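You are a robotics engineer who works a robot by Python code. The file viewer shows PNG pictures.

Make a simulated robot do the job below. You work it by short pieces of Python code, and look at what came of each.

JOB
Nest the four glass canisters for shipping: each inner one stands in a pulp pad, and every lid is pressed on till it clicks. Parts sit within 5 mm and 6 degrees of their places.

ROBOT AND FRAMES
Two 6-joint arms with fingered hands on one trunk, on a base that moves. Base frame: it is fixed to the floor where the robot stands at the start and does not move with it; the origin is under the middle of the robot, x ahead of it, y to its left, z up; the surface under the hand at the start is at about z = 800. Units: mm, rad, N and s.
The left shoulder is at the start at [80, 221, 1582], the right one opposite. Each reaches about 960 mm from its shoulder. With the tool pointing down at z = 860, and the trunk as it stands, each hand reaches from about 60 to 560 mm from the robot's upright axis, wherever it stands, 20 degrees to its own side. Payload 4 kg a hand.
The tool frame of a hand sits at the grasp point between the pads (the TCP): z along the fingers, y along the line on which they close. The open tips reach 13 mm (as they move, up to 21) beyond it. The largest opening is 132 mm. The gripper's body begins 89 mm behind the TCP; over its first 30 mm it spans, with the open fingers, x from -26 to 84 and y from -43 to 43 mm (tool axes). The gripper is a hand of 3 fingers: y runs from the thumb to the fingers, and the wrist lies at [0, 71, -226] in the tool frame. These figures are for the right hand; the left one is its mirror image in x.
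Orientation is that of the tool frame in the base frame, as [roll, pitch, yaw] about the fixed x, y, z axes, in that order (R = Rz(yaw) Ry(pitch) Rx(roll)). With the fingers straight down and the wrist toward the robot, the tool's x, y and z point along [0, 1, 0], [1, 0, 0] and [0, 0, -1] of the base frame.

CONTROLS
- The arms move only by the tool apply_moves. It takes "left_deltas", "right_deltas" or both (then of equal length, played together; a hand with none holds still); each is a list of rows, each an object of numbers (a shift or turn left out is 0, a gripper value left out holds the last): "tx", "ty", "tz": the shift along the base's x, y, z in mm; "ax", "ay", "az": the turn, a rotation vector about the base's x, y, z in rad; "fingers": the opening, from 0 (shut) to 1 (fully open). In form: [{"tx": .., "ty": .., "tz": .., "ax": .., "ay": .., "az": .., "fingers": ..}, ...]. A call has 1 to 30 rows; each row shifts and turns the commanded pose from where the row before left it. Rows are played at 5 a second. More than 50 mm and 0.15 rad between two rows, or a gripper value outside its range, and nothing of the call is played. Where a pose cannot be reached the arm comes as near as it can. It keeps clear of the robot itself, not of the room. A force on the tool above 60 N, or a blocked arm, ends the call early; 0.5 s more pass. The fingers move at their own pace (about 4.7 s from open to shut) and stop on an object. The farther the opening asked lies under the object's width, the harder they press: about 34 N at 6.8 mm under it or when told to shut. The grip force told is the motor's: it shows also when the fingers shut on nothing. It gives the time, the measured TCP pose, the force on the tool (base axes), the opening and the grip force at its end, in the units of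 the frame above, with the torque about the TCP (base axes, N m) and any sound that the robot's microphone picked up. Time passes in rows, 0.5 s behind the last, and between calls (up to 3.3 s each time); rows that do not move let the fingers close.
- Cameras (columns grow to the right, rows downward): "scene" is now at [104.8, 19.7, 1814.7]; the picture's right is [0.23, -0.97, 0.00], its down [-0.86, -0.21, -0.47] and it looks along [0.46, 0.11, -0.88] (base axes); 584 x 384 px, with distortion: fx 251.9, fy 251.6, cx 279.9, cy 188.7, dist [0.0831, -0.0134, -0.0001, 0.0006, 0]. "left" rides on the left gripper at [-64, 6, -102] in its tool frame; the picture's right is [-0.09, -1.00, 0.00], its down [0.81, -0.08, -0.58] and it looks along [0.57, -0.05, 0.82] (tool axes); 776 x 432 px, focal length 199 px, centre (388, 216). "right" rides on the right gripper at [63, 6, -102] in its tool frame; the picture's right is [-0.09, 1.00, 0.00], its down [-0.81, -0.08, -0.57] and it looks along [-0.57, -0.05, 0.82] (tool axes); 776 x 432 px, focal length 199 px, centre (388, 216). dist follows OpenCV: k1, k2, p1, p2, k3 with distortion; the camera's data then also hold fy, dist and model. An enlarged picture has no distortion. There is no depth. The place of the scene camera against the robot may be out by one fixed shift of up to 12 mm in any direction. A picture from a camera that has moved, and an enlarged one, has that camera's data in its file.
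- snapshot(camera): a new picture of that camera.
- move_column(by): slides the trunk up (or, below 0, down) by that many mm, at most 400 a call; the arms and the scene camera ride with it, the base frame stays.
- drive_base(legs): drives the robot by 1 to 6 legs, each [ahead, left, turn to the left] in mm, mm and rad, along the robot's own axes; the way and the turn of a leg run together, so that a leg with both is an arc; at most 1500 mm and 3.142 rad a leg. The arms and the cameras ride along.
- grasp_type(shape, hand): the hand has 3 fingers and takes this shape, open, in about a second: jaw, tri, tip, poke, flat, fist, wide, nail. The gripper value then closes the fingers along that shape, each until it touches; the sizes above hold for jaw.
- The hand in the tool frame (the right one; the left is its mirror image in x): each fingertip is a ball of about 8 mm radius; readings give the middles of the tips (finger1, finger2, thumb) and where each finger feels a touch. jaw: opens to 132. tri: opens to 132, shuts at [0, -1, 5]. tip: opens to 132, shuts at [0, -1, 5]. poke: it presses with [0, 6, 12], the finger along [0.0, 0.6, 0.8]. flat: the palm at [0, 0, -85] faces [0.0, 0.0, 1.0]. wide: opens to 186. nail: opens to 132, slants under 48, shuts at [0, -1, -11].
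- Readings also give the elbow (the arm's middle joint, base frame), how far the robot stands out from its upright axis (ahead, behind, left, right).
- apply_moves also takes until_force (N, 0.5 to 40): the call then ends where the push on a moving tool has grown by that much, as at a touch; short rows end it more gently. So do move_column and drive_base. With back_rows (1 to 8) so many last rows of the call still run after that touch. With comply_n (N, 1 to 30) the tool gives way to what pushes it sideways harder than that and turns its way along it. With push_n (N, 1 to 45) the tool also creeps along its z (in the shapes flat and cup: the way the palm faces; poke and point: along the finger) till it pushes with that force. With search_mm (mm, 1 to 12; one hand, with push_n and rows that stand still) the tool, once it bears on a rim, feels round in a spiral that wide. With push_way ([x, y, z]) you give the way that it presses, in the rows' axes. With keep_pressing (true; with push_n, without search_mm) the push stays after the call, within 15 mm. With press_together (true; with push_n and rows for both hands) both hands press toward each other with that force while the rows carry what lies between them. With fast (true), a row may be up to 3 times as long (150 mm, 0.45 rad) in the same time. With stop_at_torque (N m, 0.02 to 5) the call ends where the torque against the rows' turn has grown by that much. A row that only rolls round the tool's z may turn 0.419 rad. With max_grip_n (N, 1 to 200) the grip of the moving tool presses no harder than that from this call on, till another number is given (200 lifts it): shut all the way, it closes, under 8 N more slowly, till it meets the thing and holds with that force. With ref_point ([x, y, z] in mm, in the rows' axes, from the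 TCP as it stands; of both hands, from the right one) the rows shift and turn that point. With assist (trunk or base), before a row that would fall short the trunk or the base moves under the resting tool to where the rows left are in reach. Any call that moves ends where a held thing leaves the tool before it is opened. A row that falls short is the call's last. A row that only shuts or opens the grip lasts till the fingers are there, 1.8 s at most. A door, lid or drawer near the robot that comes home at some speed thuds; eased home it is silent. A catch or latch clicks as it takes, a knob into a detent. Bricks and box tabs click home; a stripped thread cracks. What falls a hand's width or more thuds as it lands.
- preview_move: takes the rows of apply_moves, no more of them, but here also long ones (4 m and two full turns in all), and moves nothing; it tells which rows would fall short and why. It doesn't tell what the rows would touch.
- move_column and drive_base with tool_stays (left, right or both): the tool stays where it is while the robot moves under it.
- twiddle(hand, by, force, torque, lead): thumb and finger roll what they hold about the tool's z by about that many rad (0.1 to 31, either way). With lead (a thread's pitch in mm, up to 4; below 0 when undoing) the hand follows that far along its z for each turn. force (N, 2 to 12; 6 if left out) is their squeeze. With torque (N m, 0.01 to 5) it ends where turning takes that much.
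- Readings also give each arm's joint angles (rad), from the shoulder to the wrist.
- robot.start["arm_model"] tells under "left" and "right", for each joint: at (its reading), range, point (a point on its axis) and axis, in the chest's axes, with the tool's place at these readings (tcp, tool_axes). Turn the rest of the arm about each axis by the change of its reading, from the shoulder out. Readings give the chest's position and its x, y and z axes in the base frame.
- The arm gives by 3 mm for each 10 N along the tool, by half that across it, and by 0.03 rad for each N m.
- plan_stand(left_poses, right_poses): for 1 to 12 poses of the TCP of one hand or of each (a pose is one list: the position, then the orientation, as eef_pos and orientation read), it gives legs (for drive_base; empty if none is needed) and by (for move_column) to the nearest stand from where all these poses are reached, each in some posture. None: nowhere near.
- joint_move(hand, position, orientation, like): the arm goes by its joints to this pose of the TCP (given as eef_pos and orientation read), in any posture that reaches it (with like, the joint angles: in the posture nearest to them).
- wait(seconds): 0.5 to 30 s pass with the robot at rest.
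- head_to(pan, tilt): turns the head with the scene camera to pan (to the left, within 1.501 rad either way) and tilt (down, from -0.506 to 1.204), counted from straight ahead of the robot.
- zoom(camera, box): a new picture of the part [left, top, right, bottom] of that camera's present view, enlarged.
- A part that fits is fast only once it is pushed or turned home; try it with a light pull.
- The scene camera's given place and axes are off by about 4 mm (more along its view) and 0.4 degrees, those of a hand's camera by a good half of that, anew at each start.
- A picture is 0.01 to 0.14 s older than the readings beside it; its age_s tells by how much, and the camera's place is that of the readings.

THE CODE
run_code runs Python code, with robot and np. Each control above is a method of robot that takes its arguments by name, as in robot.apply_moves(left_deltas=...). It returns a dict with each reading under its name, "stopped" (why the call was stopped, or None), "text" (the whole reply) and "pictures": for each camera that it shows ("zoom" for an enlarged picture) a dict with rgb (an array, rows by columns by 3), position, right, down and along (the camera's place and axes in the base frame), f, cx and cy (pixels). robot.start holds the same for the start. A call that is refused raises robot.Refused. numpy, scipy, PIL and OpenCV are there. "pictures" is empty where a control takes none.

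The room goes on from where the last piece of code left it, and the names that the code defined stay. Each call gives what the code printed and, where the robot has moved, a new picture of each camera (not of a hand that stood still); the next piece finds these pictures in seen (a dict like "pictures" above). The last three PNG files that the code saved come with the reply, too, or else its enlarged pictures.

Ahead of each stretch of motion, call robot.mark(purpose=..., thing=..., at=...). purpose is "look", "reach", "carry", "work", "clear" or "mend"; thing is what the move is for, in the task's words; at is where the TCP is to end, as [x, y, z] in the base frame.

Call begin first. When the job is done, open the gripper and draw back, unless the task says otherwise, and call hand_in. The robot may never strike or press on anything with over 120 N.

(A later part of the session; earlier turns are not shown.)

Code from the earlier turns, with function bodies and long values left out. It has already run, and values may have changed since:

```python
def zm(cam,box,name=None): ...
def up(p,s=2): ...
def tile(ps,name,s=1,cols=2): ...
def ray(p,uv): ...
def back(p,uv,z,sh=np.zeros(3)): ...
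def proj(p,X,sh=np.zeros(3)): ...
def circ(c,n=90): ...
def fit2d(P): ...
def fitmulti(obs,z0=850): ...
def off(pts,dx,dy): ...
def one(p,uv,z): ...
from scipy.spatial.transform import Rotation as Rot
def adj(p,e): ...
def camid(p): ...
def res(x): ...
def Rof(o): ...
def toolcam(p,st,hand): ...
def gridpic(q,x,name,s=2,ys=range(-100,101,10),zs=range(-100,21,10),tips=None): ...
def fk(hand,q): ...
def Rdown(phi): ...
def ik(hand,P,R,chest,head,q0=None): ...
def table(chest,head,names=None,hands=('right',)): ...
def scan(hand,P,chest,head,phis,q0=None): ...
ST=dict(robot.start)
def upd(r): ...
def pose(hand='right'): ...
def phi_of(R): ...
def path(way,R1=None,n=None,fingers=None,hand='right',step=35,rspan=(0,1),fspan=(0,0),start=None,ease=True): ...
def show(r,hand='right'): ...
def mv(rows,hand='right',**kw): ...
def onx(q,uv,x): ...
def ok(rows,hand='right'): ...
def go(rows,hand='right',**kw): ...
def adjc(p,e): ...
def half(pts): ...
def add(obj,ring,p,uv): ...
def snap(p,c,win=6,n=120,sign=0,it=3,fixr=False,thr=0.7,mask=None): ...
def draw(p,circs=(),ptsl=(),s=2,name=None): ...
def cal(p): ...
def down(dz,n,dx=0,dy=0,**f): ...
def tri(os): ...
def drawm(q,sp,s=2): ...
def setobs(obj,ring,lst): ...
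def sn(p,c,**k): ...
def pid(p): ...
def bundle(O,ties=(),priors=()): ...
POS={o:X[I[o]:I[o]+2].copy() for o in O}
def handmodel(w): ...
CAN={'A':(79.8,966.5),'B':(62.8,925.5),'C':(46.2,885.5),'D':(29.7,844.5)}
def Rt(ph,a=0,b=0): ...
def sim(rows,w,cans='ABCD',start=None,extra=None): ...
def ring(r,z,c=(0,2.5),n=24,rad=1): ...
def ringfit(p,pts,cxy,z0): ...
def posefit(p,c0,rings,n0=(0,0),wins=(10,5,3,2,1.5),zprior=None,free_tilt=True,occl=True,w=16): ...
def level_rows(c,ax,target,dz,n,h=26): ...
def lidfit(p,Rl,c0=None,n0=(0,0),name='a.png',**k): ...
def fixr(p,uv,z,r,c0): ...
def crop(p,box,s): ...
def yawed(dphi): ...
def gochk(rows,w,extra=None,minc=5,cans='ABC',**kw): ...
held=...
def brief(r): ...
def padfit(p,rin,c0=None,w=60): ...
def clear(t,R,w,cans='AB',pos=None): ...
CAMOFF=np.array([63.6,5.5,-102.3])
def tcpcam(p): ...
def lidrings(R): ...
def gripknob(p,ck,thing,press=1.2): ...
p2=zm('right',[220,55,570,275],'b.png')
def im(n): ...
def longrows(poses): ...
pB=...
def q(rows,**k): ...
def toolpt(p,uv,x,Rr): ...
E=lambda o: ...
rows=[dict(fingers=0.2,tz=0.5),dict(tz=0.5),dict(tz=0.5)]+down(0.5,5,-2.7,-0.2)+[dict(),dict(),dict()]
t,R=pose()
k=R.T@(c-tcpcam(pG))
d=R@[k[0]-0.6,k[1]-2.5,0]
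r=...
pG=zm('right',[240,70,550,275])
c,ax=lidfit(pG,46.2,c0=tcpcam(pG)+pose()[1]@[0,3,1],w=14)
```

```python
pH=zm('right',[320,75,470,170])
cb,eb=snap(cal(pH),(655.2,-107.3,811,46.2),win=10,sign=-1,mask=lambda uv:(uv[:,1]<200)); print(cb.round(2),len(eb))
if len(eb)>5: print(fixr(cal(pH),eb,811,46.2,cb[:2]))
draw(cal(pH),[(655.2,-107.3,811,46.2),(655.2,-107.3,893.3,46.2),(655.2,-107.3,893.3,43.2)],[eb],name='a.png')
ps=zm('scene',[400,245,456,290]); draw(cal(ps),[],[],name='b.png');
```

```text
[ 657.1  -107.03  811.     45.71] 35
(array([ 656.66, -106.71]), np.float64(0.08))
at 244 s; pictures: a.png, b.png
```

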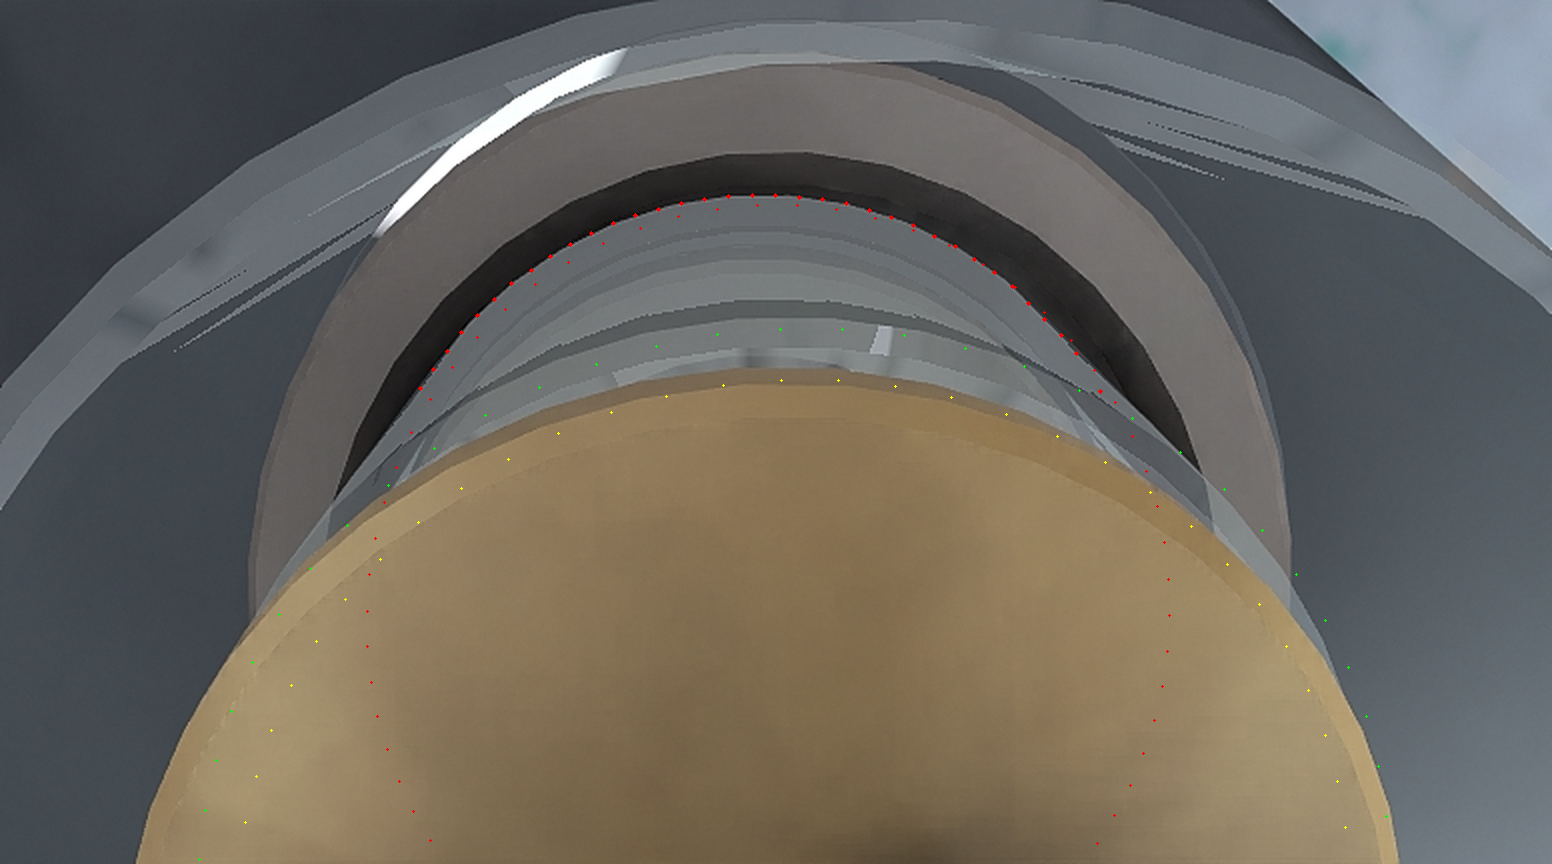

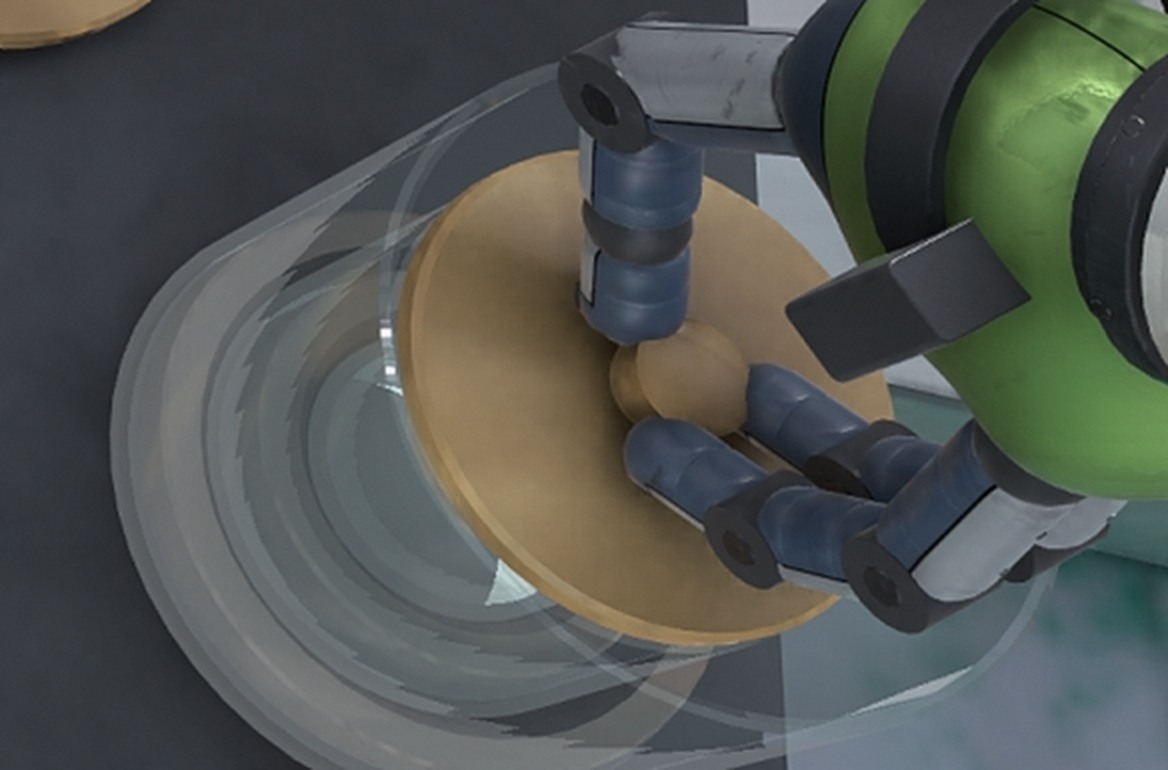

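```python
robot.mark(purpose='mend',thing='lid of the third canister',at=[657.5,-106,914])
r=go(level_rows(c,ax,(656.4,-106.6),-0.5,2)+down(-9,7),until_force=4)
pG=zm('right',[240,70,550,275]); c,ax=lidfit(pG,46.2,c0=tcpcam(pG)+pose()[1]@[0,1,1],w=15)
if c[2]<916.5:
    r=q(down(-12,7)+[dict(),dict()],until_force=38)
    pG=zm('right',[240,70,550,275]); c,ax=lidfit(pG,46.2,c0=tcpcam(pG)+pose()[1]@[0,1,1],w=15)
```

```text
stopped: stopped in row 9 (right hand): the force on the tool changed by as much as was asked; the commanded pose now lies on the row's line, as far along as the tool got
  eef_pos [658.5, -106.7, 916.1]
  orientation [3.102, 0.01, -0.556]
  contact_force [0.2, -0.1, 1.5]
  torque [-0.04, -0.01, 0.04]
  width 16.0
  grasp_force 34.1
  fingertips [[13.1, 11.9, 3.7], [-12.6, 12.4, 5.3], [0.6, -14.3, 2.1]]
  joint angles [0.766, -0.049, 0.0, 1.7, 0.653, -1.552, 1.745]
  * right_touch [[7.9, 8.5, 4.2], [-7.8, 8.3, 4.7], [-1.0, -8.9, 2.9]]
  * right joints allow a turn about the tool's z of [1.047, -0.698]
  * stopped in row 9 (right hand) the force on the tool changed by as much as was asked; the commanded pose now lies on the row's line, as far along as the tool got
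knob top [ 657.61 -107.23  915.18] tool [-0.47  0.89  0.97] axis [0.0022 0.0059 1.    ] tilt deg 0.36 plug bottom [ 657.55 -107.38  889.18] (152, 163)
248.9 [659.6, -105.4, 914.4] w 17.3 g 34.1 F [-2.83, -0.51, 23.28] T [-0.04, 0.16, -0.02] 
   tips [[13.1, 11.9, 3.7], [-11.2, 13.1, 4.0], [-0.4, -13.8, 1.8]] touch [[8.0, 9.2, 3.3], [-8.1, 10.0, 8.2], [0.5, -10.5, 4.2]] snap 
knob top [ 656.04 -106.63  913.27] tool [-2.37  2.87  1.27] axis [0.0013 0.0046 1.    ] tilt deg 0.27 plug bottom [ 656.   -106.75  887.27] (152, 159)
at 249 s; pictures: scene, right, a.png
```

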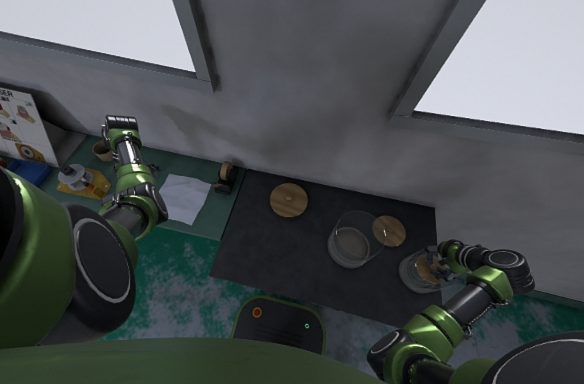

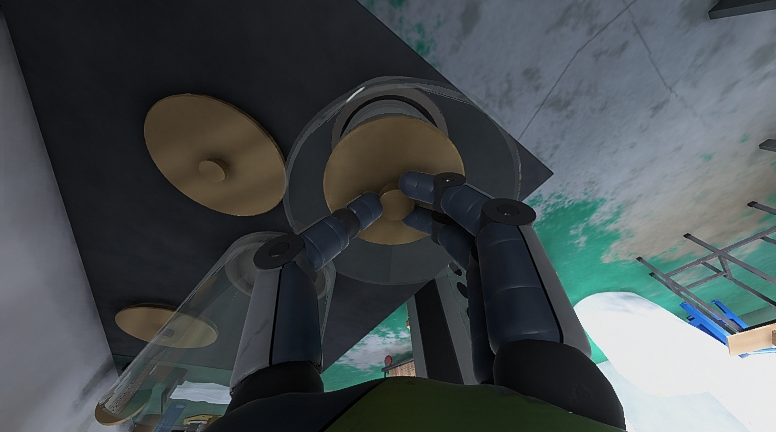

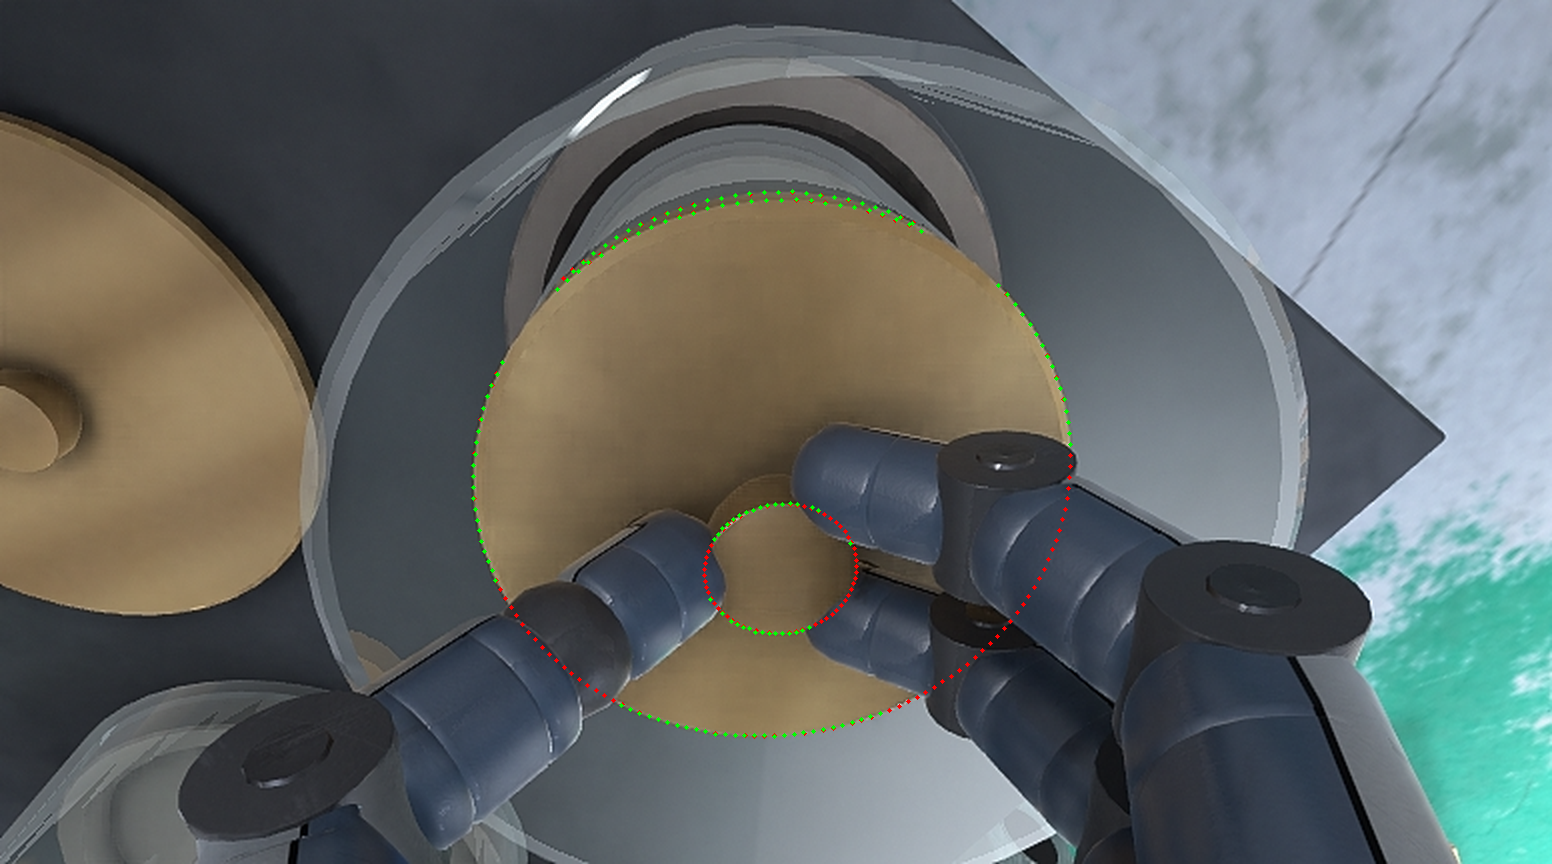

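```python
robot.mark(purpose='mend',thing='third canister (set aside)',at=[553,-20,906])
r=q(down(10,3)+[dict(),dict()])
for i in range(3):
    r=q(down(1.2 if i<2 else 3,1 if i<2 else 3)+[dict(),dict(),dict()])
    if r.get('heard') or r['stopped']: break
pG=zm('right',[240,70,550,275]); c,ax=lidfit(pG,46.2,c0=tcpcam(pG)+pose()[1]@[0,1,1],w=15)
```

```text
250.0 [659.3, -105.5, 914.8] w 16.5 g 34.1 F [1.21, 0.21, 3.28] T [0.0, 0.04, -0.04] 
   tips [[13.1, 11.9, 3.7], [-11.9, 12.2, 5.5], [-0.4, -13.8, 1.8]] touch [[7.9, 8.8, 4.0], [-7.8, 9.1, 5.9], [-0.7, -9.0, 2.0]]  
250.9 [657.5, -105.8, 915.4] w 16.4 g 34.1 F [1.37, 0.5, 0.67] T [-0.02, 0.01, -0.03] 
   tips [[13.1, 11.9, 3.7], [-11.5, 13.2, 5.5], [-0.4, -13.8, 1.8]] touch [[7.5, 8.8, 4.2], [-7.9, 9.4, 6.4], [-1.1, -9.6, 2.2]]  
251.8 [657.5, -106.3, 915.8] w 16.1 g 34.6 F [0.19, 0.25, -1.54] T [-0.05, 0.04, 0.02] 
   tips [[12.4, 12.6, 4.4], [-11.5, 13.2, 5.5], [-0.4, -13.8, 1.8]] touch [[7.8, 8.8, 4.3], [-7.8, 8.7, 4.8], [-1.4, -8.9, 1.6]]  
253.1 [657.4, -107.1, 917.6] w 16.0 g 33.8 F [-0.38, -0.63, -3.95] T [0.0, 0.05, -0.01] 
   tips [[12.4, 12.6, 4.4], [-11.5, 13.2, 5.5], [-0.4, -13.8, 1.8]] touch [[7.6, 8.8, 4.4], [-7.8, 9.2, 5.0], [-0.8, -9.1, 2.5]]  
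knob top [ 656.3  -107.55  915.18] tool [-0.68  0.85  2.47] axis [-0.0185 -0.0141  0.9997] tilt deg 1.33 plug bottom [ 656.78 -107.18  889.19] (153, 161)
at 253 s; pictures: scene, right, a.png
```

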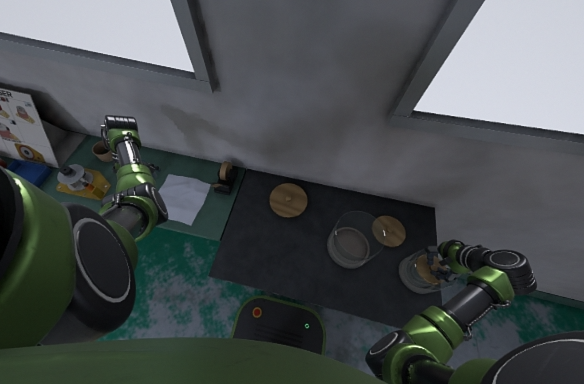

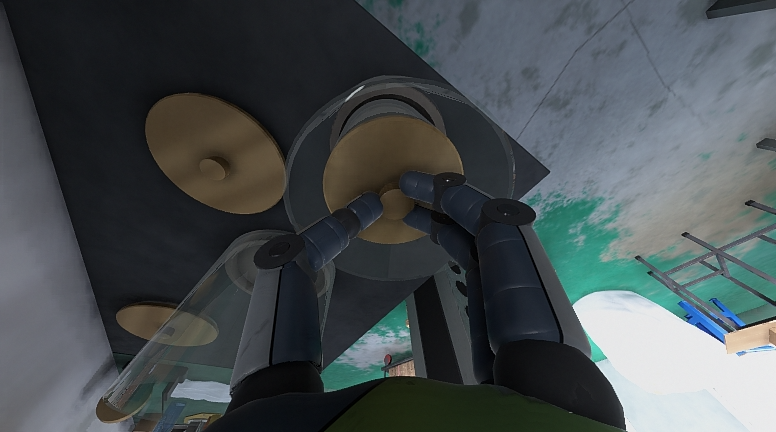

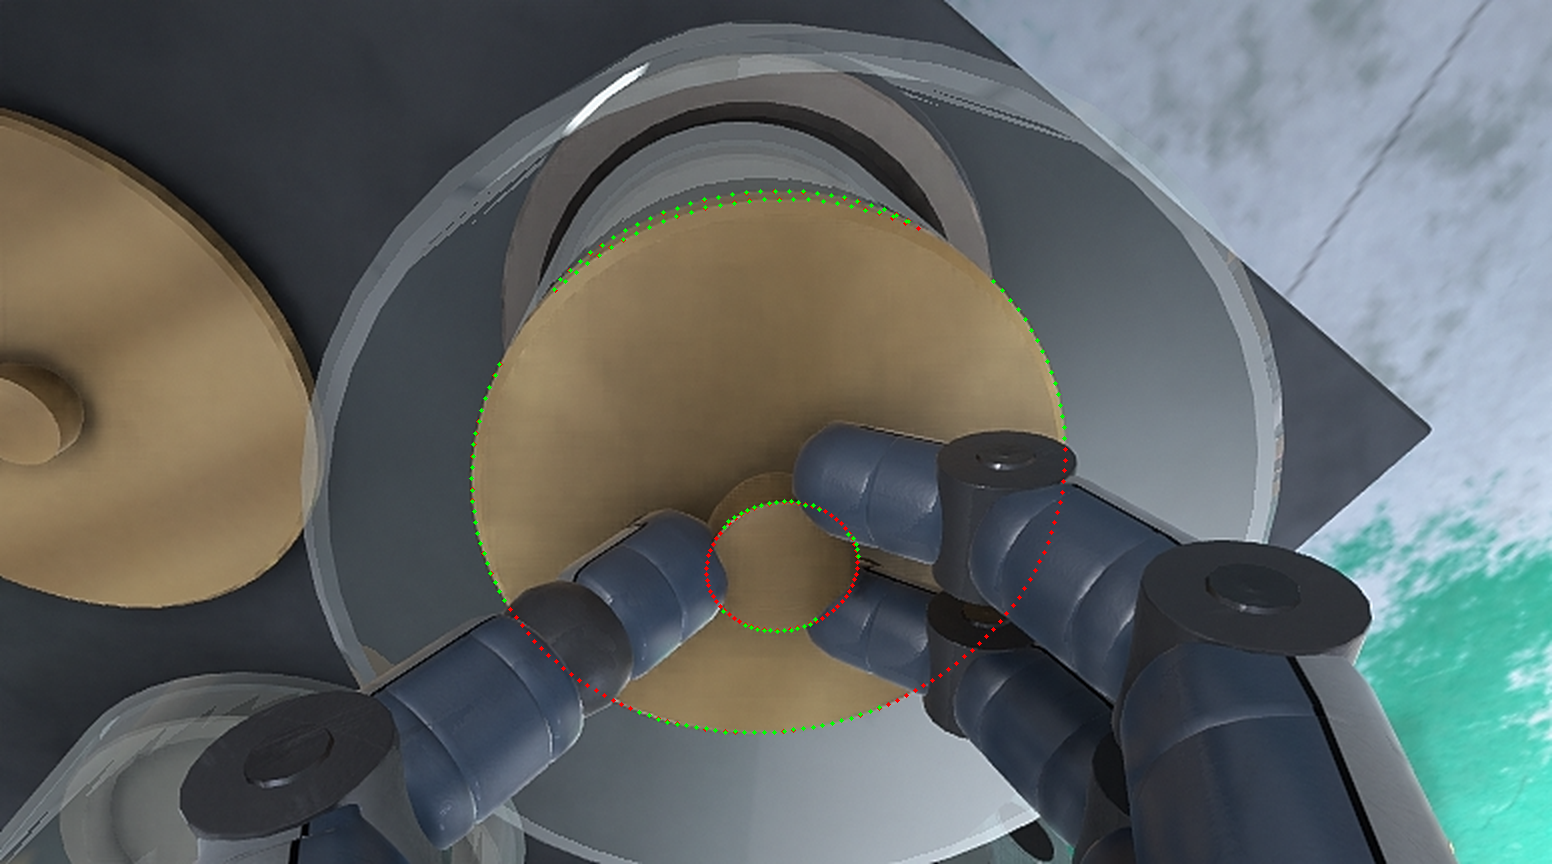

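```python
t,R=pose()
def loadrings(c,ax,tc,R,rs):
    out=[]
    for r_,h in rs:
        k=R.T@(c-h*ax-tc); out.append(ring(r_,k[2],c=k[:2]))
    return np.vstack(out)
load=loadrings(c,ax,tcpcam(pG),R,[(46.2,h) for h in(15,45,75,103)])
r=q([dict(tz=1.5,tx=-0.3,ty=-0.8),dict(tz=2.5,tx=-0.3,ty=-0.8),dict(tz=3.5,ty=-0.5),dict(tz=4),dict(tz=3)])
if not r.get('heard') and not r['stopped']:
    rows=path([[657,-109,990],[653,-105,1032],[635,-90,1050],[590,-51,1052],[562,-28,1040],[554,-21,1005],[553,-20,960],[553,-20,918]],pose()[1],n=28)
    print(np.array([[r_['tx'],r_['ty'],r_['tz']] for r_ in rows]).round(0).T)
    print(sim(rows,17,'AB',extra=load)); print(robot.preview_move(right_deltas=rows)['text'])
```

```text
254.6 [657.5, -107.5, 934.2] w 16.0 g 34.1 F [0.8, -0.1, -4.0] T [0.0, 0.02, 0.0] 
   tips [[12.4, 12.6, 4.4], [-11.5, 13.2, 5.5], [-0.4, -13.8, 1.8]] touch [[7.4, 9.0, 4.4], [-8.0, 9.3, 4.7], [-0.9, -9.1, 2.0]]  
[[ -0.  -0.  -0.  -0.  -0.  -0.  -1.  -1.  -2.  -7. -11. -11. -12. -12. -12. -13. -11.  -5.  -3.  -1.  -0.  -0.  -0.  -0.   0.   0.   0.   0.]
 [ -1.  -0.  -0.  -0.  -0.   0.   1.   1.   2.   6.   9.   9.  11.  11.  10.  11.   9.   4.   3.   1.   0.   0.   0.   0.   0.   0.   0.   0.]
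 [  9.   9.  10.  10.  11.  11.  13.  13.  12.  11.   7.   1.   1.   0.  -0.  -4.  -7. -10. -15. -14. -13. -12. -11. -11. -10. -10.  -9.  -9.]]
{'A': (30.7, 't2', 27), 'B': (5.9, 'load', 9), 'wall': (232.6, 'cam', 0)}
every row is in reach
right fingertips at the last pose, as now bent (base frame): [[556.0, -38.0, 914.0], [536.0, -25.0, 913.0], [560.0, -9.0, 915.0]]
at 255 s; pictures: scene, right
```

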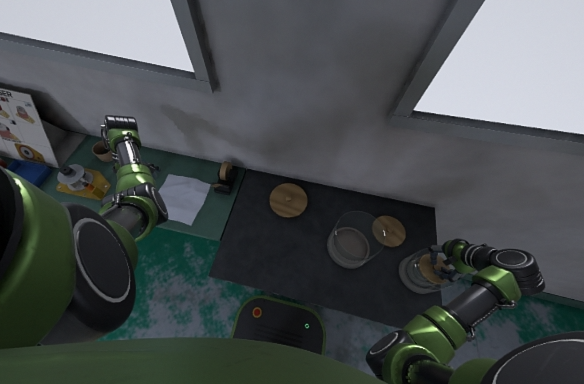

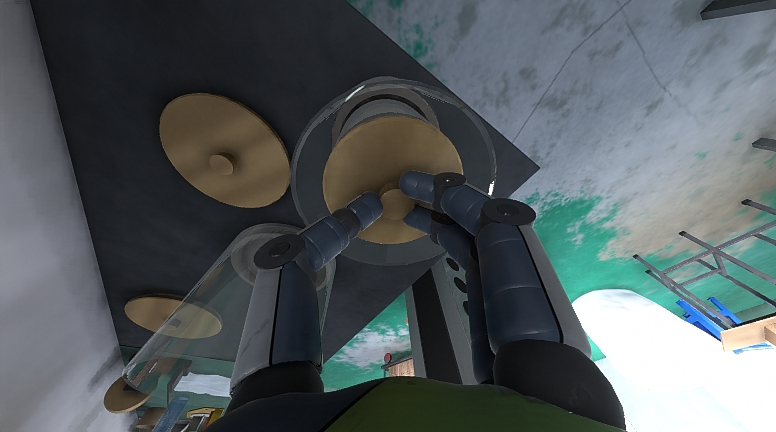

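```python
rows=path([[657,-109,995],[654,-106,1040],[636,-91,1058],[590,-51,1059],[561,-27,1044],[554,-21,1005],[553,-20,960],[553,-20,918]],pose()[1],n=28)
r=gochk(rows,17,extra=load,cans='AB')
if r:
    brief(r)
    pG=zm('right',[240,70,550,275]); c,ax=lidfit(pG,46.2,c0=tcpcam(pG)+pose()[1]@[0,1,1],w=15,name=None)
```

```text
{'A': (30.7, 't2', 27), 'B': (9.8, 'load', 8), 'wall': (232.6, 'cam', 0)}
stopped: None
  eef_pos [553.7, -21.0, 918.7]
  orientation [3.098, 0.011, -0.557]
  contact_force [-0.8, -0.6, -4.0]
  torque [-0.03, 0.0, -0.01]
  width 16.0
  grasp_force 34.0
  fingertips [[12.4, 12.6, 4.4], [-11.5, 13.2, 5.5], [-0.4, -13.8, 1.8]]
  joint angles [0.611, -0.387, 0.0, 2.0, 0.632, -1.428, 1.847]
  * right_touch [[8.2, 8.8, 4.5], [-8.4, 9.0, 5.3], [-0.3, -8.3, 2.6]]
  * right joints allow a turn about the tool's z of [0.175, -0.873]
260.7 [553.7, -21.0, 918.7] w 16.0 g 34.0 F [-0.8, -0.6, -4.0] T [-0.03, 0.0, -0.01] 
   tips [[12.4, 12.6, 4.4], [-11.5, 13.2, 5.5], [-0.4, -13.8, 1.8]] touch [[8.2, 8.8, 4.5], [-8.4, 9.0, 5.3], [-0.3, -8.3, 2.6]]  
knob top [551.58 -23.76 915.95] tool [-0.32  3.34  2.91] axis [-0.0168 -0.0222  0.9996] tilt deg 1.59 plug bottom [552.01 -23.18 889.96] (153, 155)
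at 261 s; pictures: scene, right, 405_zoom.png
```

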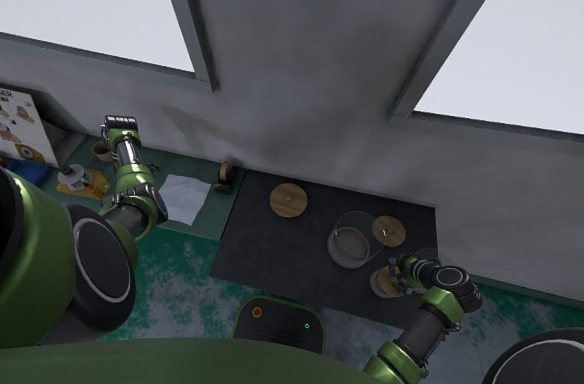

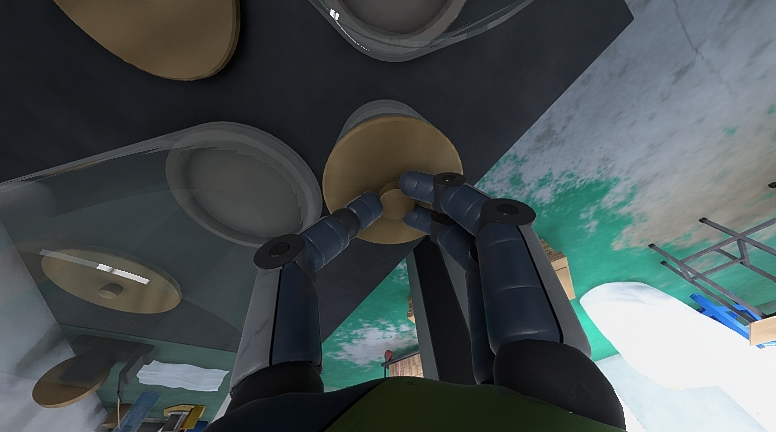

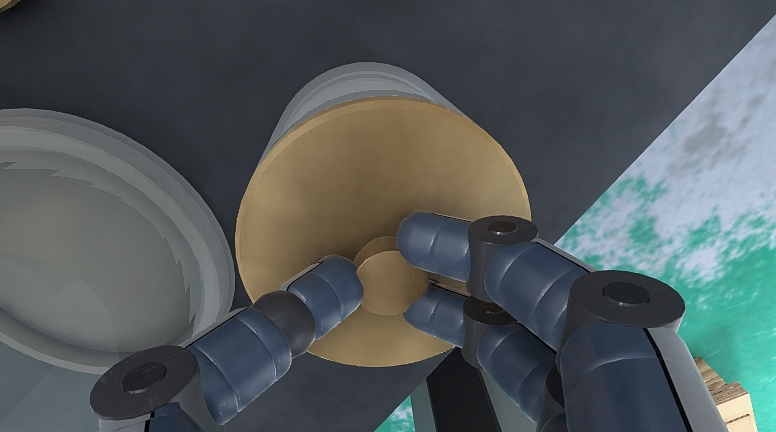

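```python
rows=level_rows(c,ax,(554.5,-20),-7,2,h=104)+down(-10,6)
r=go(rows,until_force=6); brief(r)
if abs(pose()[0][2]-906)<3.5:
    POS['C']=np.array([554.,-21.]); CAN['C']=(46.2,891.5)
    robot.mark(purpose='reach',thing='second-largest canister (by its bore)',at=[657.7,-109.5,874])
    t,R=pose()
    rows=[dict(fingers=0.19)]+path([[t[0]+1,t[1],935],[585,-42,962],[635,-88,966],[655,-107,945],[657.5,-109.3,915]],Rdown(-122),n=10)
    for r_ in rows[4:]: r_['fingers']=0.02
    print(sim(rows,25,'AB'))
    r=go(rows)
    if r:
        brief(r)
        pB=zm('right',[200,45,590,305])
        cB,eB=snap(cal(pB),(657.7,-109.5,925,62.9),win=6,sign=-1); print(cB.round(2),len(eB),'tcp',tcpcam(pB))
        draw(cal(pB),[cB],[eB],name='a.png')
```

```text
stopped: stopped in row 8 (right hand): the force on the tool changed by as much as was asked; the commanded pose now lies on the row's line, as far along as the tool got
  eef_pos [556.3, -16.8, 907.2]
  orientation [3.072, 0.013, -0.558]
  contact_force [-0.6, 0.2, -0.6]
  torque [0.02, -0.01, -0.03]
  width 16.0
  grasp_force 33.6
  fingertips [[11.6, 11.3, 4.2], [-11.5, 13.2, 5.5], [-0.4, -13.8, 1.8]]
  joint angles [0.567, -0.374, 0.0, 1.962, 0.602, -1.391, 1.873]
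  * right_touch [[7.5, 8.7, 4.5], [-8.1, 9.0, 4.3], [-1.0, -9.0, 1.4]]
  * right joints allow a turn about the tool's z of [0.175, -0.873]
  * stopped in row 8 (right hand) the force on the tool changed by as much as was asked; the commanded pose now lies on the row's line, as far along as the tool got
262.8 [556.3, -16.8, 907.2] w 16.0 g 33.6 F [-0.6, 0.2, -0.6] T [0.02, -0.01, -0.03] 
   tips [[11.6, 11.3, 4.2], [-11.5, 13.2, 5.5], [-0.4, -13.8, 1.8]] touch [[7.5, 8.7, 4.5], [-8.1, 9.0, 4.3], [-1.0, -9.0, 1.4]]  stopped in row 8 (right hand): the force on the tool changed by as much as was asked; the commanded pose now lies on the row's line, as far along as the tool got
{'A': (23.6, 't2', 0), 'B': (18.1, 'f3', 10), 'wall': (237.7, 'cam', 9)}
stopped: None
  eef_pos [658.5, -109.2, 913.0]
  orientation [3.137, 0.003, -0.557]
  contact_force [0.3, 0.9, -0.9]
  torque [0.0, -0.02, 0.0]
  width 2.3
  grasp_force 0.0
  fingertips [[12.2, 8.6, 5.6], [-12.3, 9.1, 4.6], [0.2, -10.2, 4.3]]
  joint angles [0.799, -0.052, 0.0, 1.691, 0.689, -1.55, 1.703]
  * right joints allow a turn about the tool's z of [1.047, -0.698]
266.1 [658.5, -109.2, 913.0] w 2.3 g 0.0 F [0.3, 0.9, -0.9] T [0.0, -0.02, 0.0] 
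   tips [[12.2, 8.6, 5.6], [-12.3, 9.1, 4.6], [0.2, -10.2, 4.3]] touch None  
[ 655.73 -107.94  925.     63.49] 85 tcp [ 657.9123 -108.5465  915.1671]
at 266 s; pictures: scene, right, a.png
```

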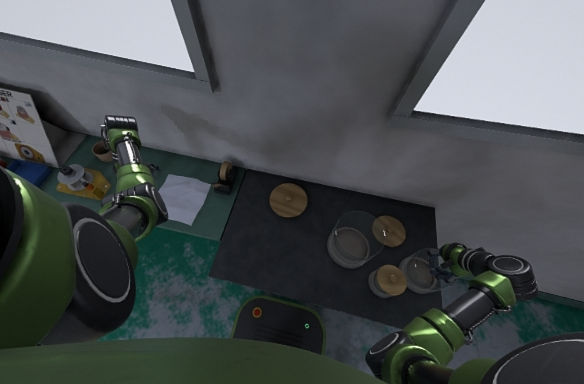

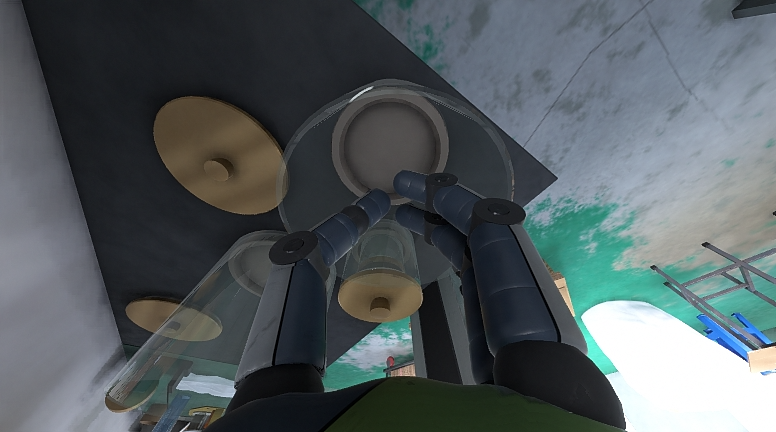

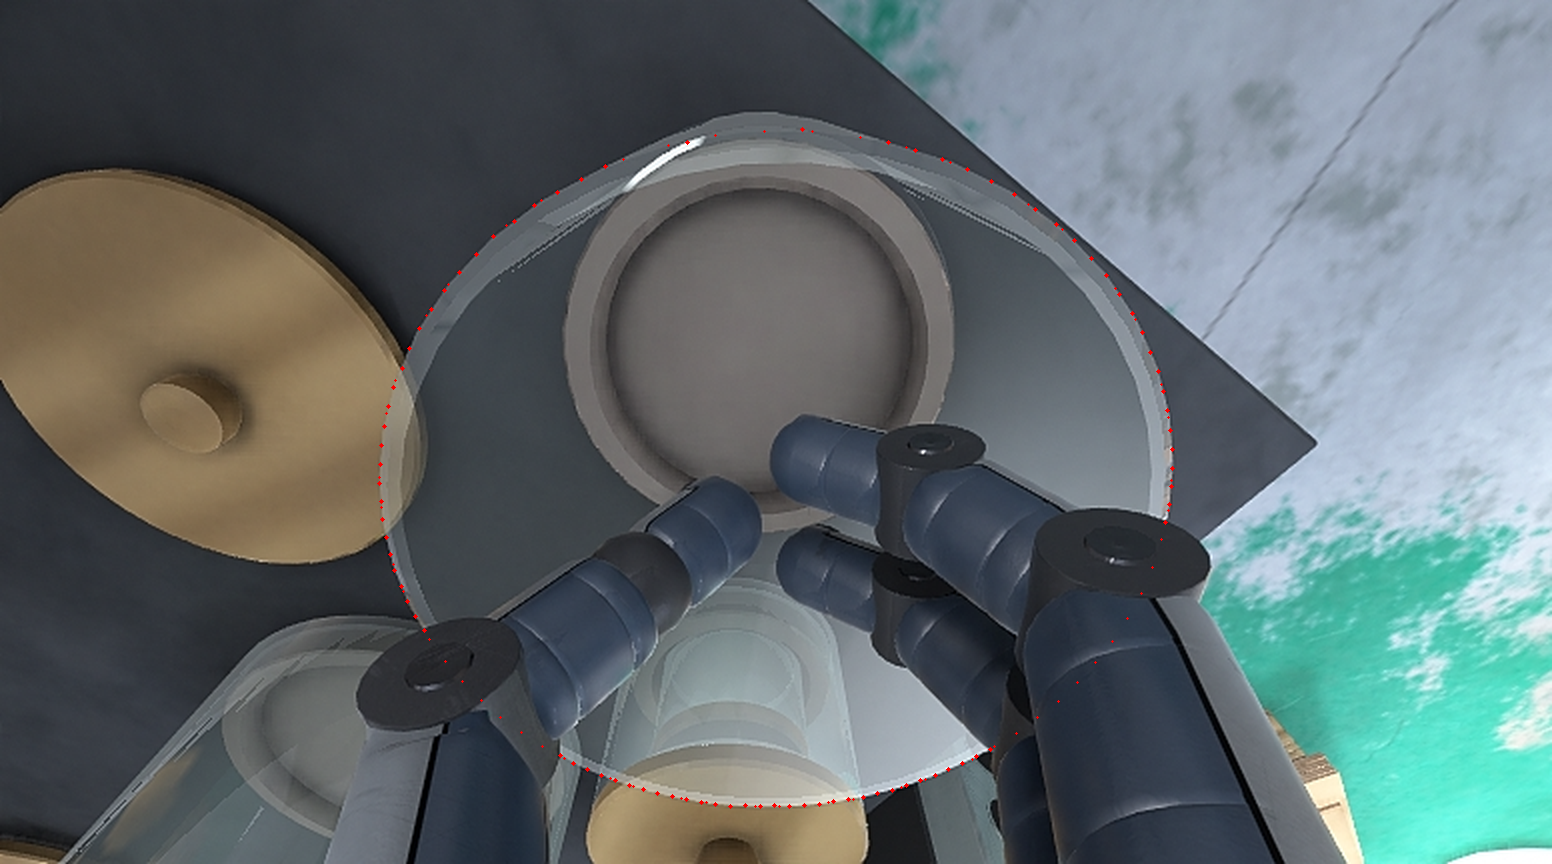

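```python
r=go(down(-12,2,-1.7,0.3)+down(-28,6),until_force=4); brief(r)
pB=zm('right',[130,30,660,360],'a.png')
ps=zm('scene',[395,230,475,298],'b.png')
```

```text
stopped: None
  eef_pos [655.7, -110.3, 874.3]
  orientation [3.137, 0.001, -0.557]
  contact_force [0.3, 0.7, -0.5]
  torque [-0.05, 0.01, 0.02]
  width 2.3
  grasp_force 0.1
  fingertips [[12.2, 8.6, 5.6], [-12.3, 9.1, 4.6], [0.2, -10.2, 4.3]]
  joint angles [0.801, -0.047, 0.0, 1.569, 0.695, -1.459, 1.627]
  * right joints allow a turn about the tool's z of [1.047, -1.047]
268.4 [655.7, -110.3, 874.3] w 2.3 g 0.1 F [0.3, 0.7, -0.5] T [-0.05, 0.01, 0.02] 
   tips [[12.2, 8.6, 5.6], [-12.3, 9.1, 4.6], [0.2, -10.2, 4.3]] touch None
at 268 s; pictures: scene, right, a.png, b.png
```

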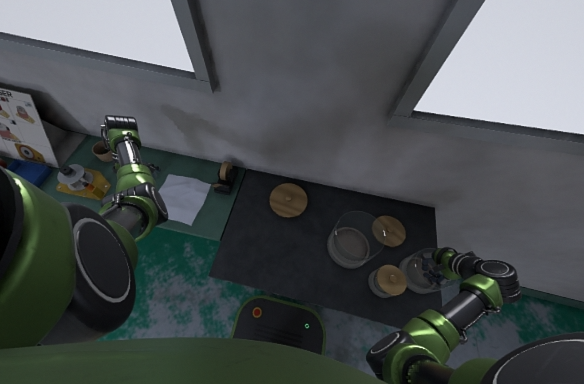

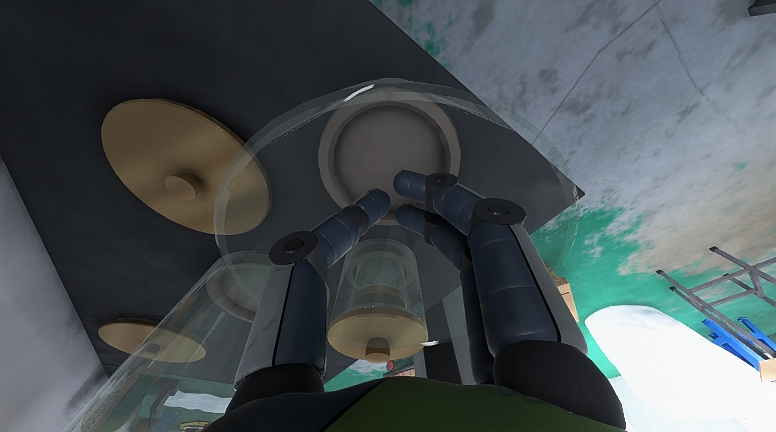

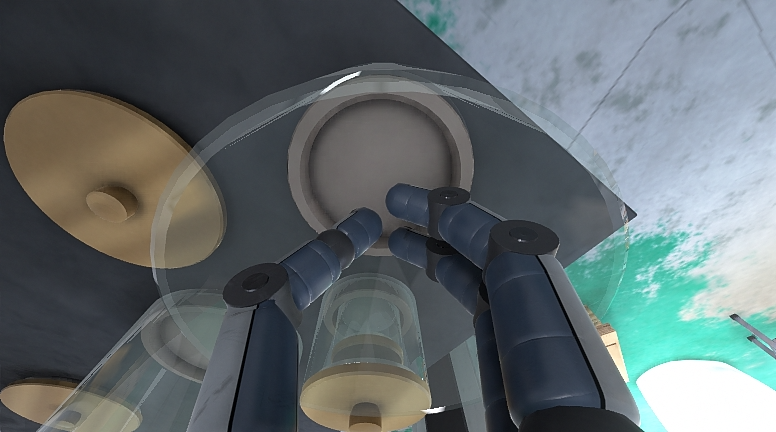

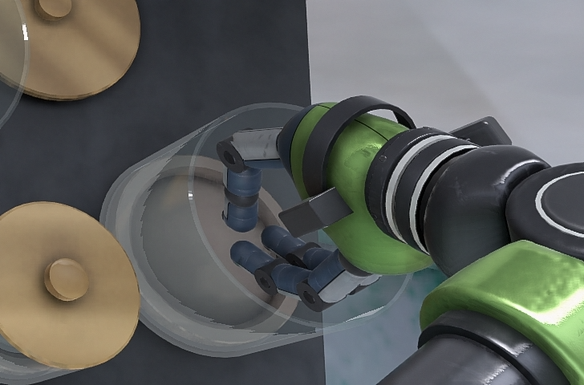

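```python
r=q([dict(fingers=0.30),dict(),dict()])
pB=zm('right',[130,30,660,360],'a.png')
ps=zm('scene',[395,230,475,298],'b.png')
```

```text
273.9 [655.9, -109.8, 874.5] w 29.1 g 0.1 F [0.77, 0.8, -0.29] T [0.34, -0.21, 0.0] 
   tips [[12.6, 25.3, 5.6], [-11.9, 25.4, 4.6], [-1.1, -18.5, 3.6]] touch [[12.1, 58.9, -44.3], [-12.6, 58.5, -42.5], [-1.5, -60.3, -42.4]]
at 274 s; pictures: scene, right, a.png, b.png
```

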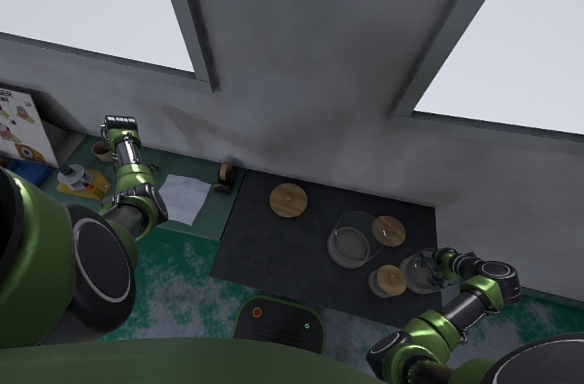

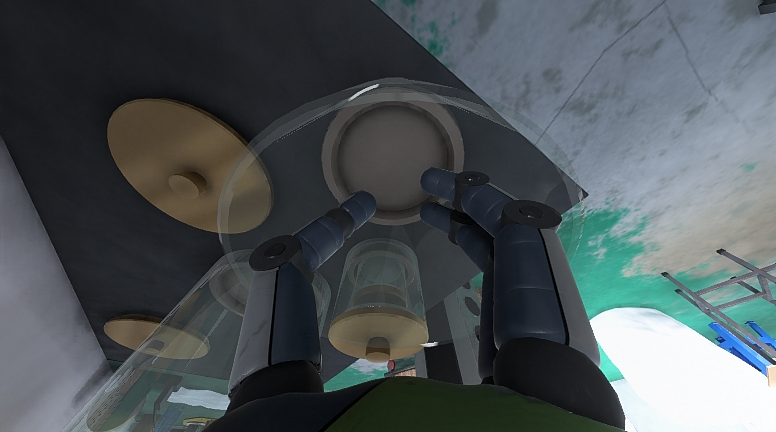

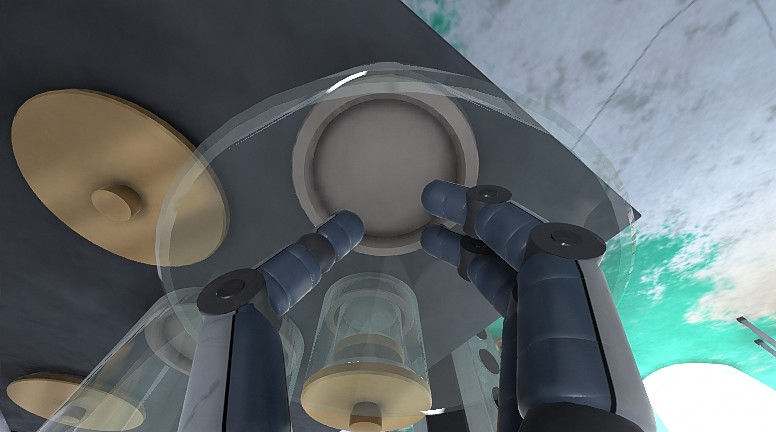

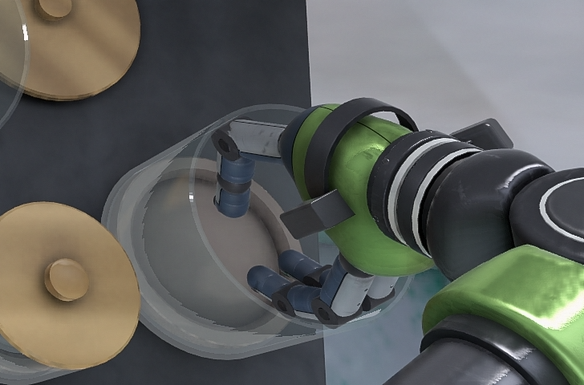

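```python
def Bfit(z0=None,name=None):
    """B's rim (outer edge) in the tool frame, by the hand camera"""
    p=zm('right',[170,45,620,325]); t,R=pose(); tc=tcpcam(p)
    c,ax=padfit(p,PIN,tc+R@[0,0,56 if z0 is None else z0],29)
    print('   pad in tool',(R.T@(c-tc)).round(2),'axis in tool',(R.T@ax).round(4))
    return p,c,ax
p_=zm('right',[290,70,500,240]); cc,e=snap(cal(p_),(657,-109,818.7,49.8),win=8,sign=1,mask=lambda uv:uv[:,1]<240); print(cc); PIN=cc[3]
Bfit()
robot.mark(purpose='carry',thing='second-largest canister',at=[607,136,884])
r=q(down(7,4)+[dict(),dict(),dict()])
Bfit()
```

```text
[ 655.8442 -109.8802  818.7      50.0966]
pad top [ 655.94 -109.79  818.49] tool [ 0.03  0.34 56.01] axis [0.007 0.005 1.   ] (226, 235)
Traceback (most recent call last):
  File "code109", line 9, in <module>
    Bfit()
    ~~~~^^
  File "code109", line 5, in Bfit
    c,ax=padfit(p,PIN,tc+R@[0,0,56 if z0 is None else z0],29)
    ^^^^
ValueError: too many values to unpack (expected 2)
at 277 s; pictures: 422_zoom.png, 423_zoom.png
```

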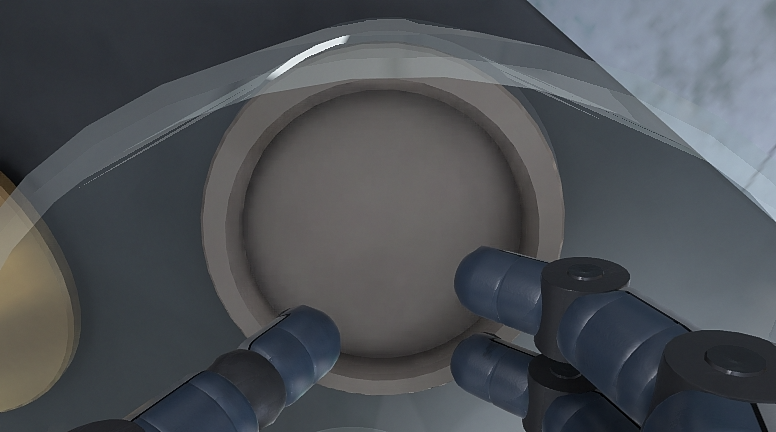

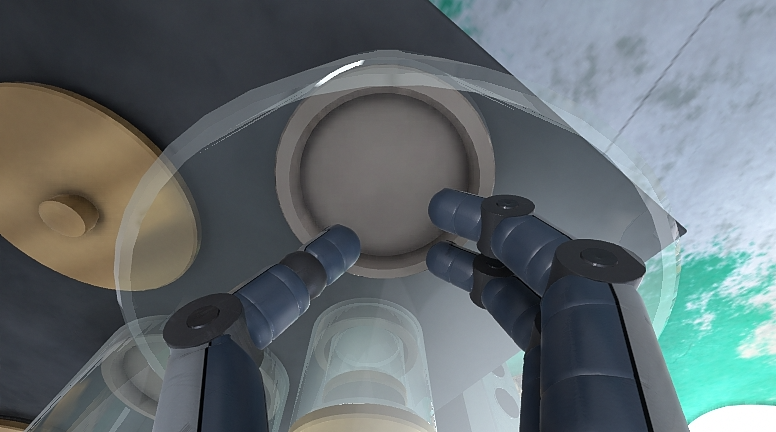

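```python
def Bfit():
    p=zm('right',[290,70,500,240]); t,R=pose(); tc=tcpcam(p)
    o=padfit(p,PIN,tc+R@[0,0,56],29); c,ax=o[0],o[1]
    print('   pad in tool',(R.T@(c-tc)).round(2),'axis in tool',(R.T@ax).round(4))
    return p,c,ax
robot.mark(purpose='carry',thing='second-largest canister',at=[607,136,884])
r=q(down(7,4)+[dict(),dict(),dict()])
_=Bfit()
```

```text
278.7 [655.8, -109.1, 880.0] w 29.9 g 0.1 F [-0.19, -0.04, -4.67] T [0.04, -0.01, 0.02] 
   tips [[12.1, 26.4, 4.7], [-12.1, 25.9, 4.7], [-0.5, -16.9, 2.9]] touch [[12.3, 60.0, -43.7], [-13.2, 59.2, -44.1], [-0.6, -57.3, -42.1]]  
pad top [ 653.71 -111.09  825.  ] tool [-0.55  2.54 55.01] axis [0.016 0.021 1.   ] (227, 235)
   pad in tool [-0.28  2.37 55.18] axis in tool [-0.0005 -0.0217 -0.9998]
at 279 s; pictures: scene, right, 425_zoom.png
```

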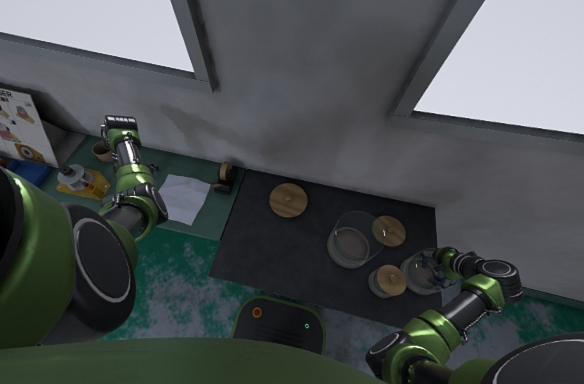

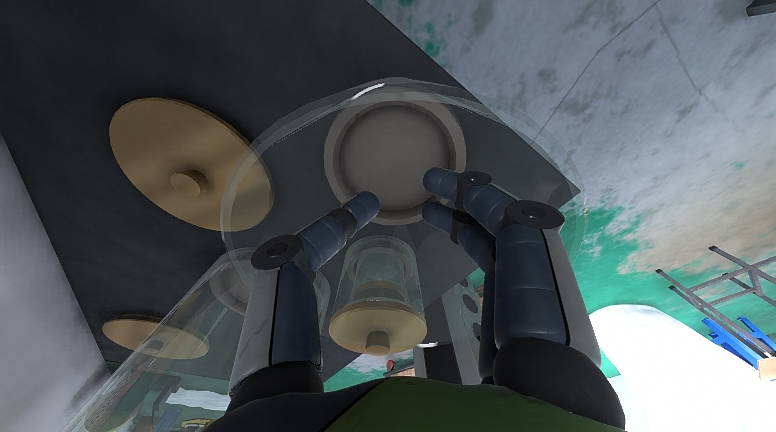

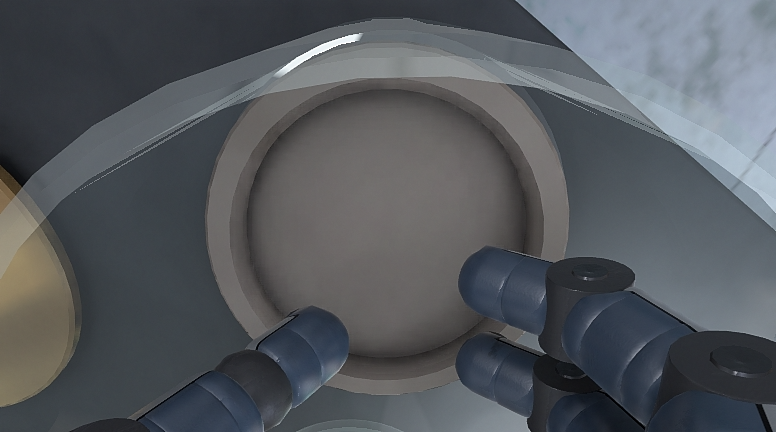

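```python
r=upd(robot.wait(seconds=1.5)); brief(r)
p_,c,ax=Bfit(); t,R=pose()
load=loadrings(c,ax,tcpcam(p_),R,[(62.9,h) for h in(18.5,-20,-60,-106)])
R1=Rot.from_rotvec(0.7*np.cross(ax,[0,0,1])).as_matrix()@R
rows=path([[657,-108,940],[654,-88,1010],[642,-25,1058],[622,65,1064],[609,126,1060],[607,136,1054]],R1,n=20)
print(np.array([[r_['tx'],r_['ty'],r_['tz']] for r_ in rows]).round(0).T)
CAN['C']=(46.2,905)
print(sim(rows,29,'AC',extra=load)); print(robot.preview_move(right_deltas=rows+down(-175,5))['text'])
```

```text
282.4 [655.8, -109.1, 879.9] w 29.3 g 0.1 F [-0.03, 0.33, -4.96] T [0.0, -0.01, -0.02] 
   tips [[11.8, 28.2, 5.1], [-12.6, 26.5, 5.6], [-0.5, -16.9, 2.9]] touch [[13.2, 60.1, -44.5], [-13.0, 60.8, -43.7], [-1.6, -58.4, -41.8]]  
pad top [ 653.38 -111.73  824.98] tool [-0.5   3.27 54.94] axis [0.019 0.024 1.   ] (230, 233)
   pad in tool [-0.28  3.01 55.21] axis in tool [ 0.0003 -0.0255 -0.9997]
[[ 1.  0.  0.  0. -0. -1. -1. -2. -3. -4. -4. -5. -5. -5. -4. -4. -4. -3. -3. -2.]
 [ 0.  0.  0.  0.  2.  5.  8. 10. 16. 21. 22. 22. 22. 22. 20. 18. 17. 15. 13. 12.]
 [14. 14. 15. 16. 18. 20. 20. 18. 18. 15.  8.  3.  2.  1.  0. -0. -1. -1. -2. -6.]]
{'A': (16.0, 'load', 19), 'C': (20.6, 'load', 6), 'wall': (192.1, 'load', 19)}
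every row is in reach
right fingertips at the last pose, as now bent (base frame): [[602.0, 106.0, 875.0], [582.0, 119.0, 875.0], [616.0, 150.0, 877.0]]
at 283 s; pictures: scene, 428_zoom.png
```

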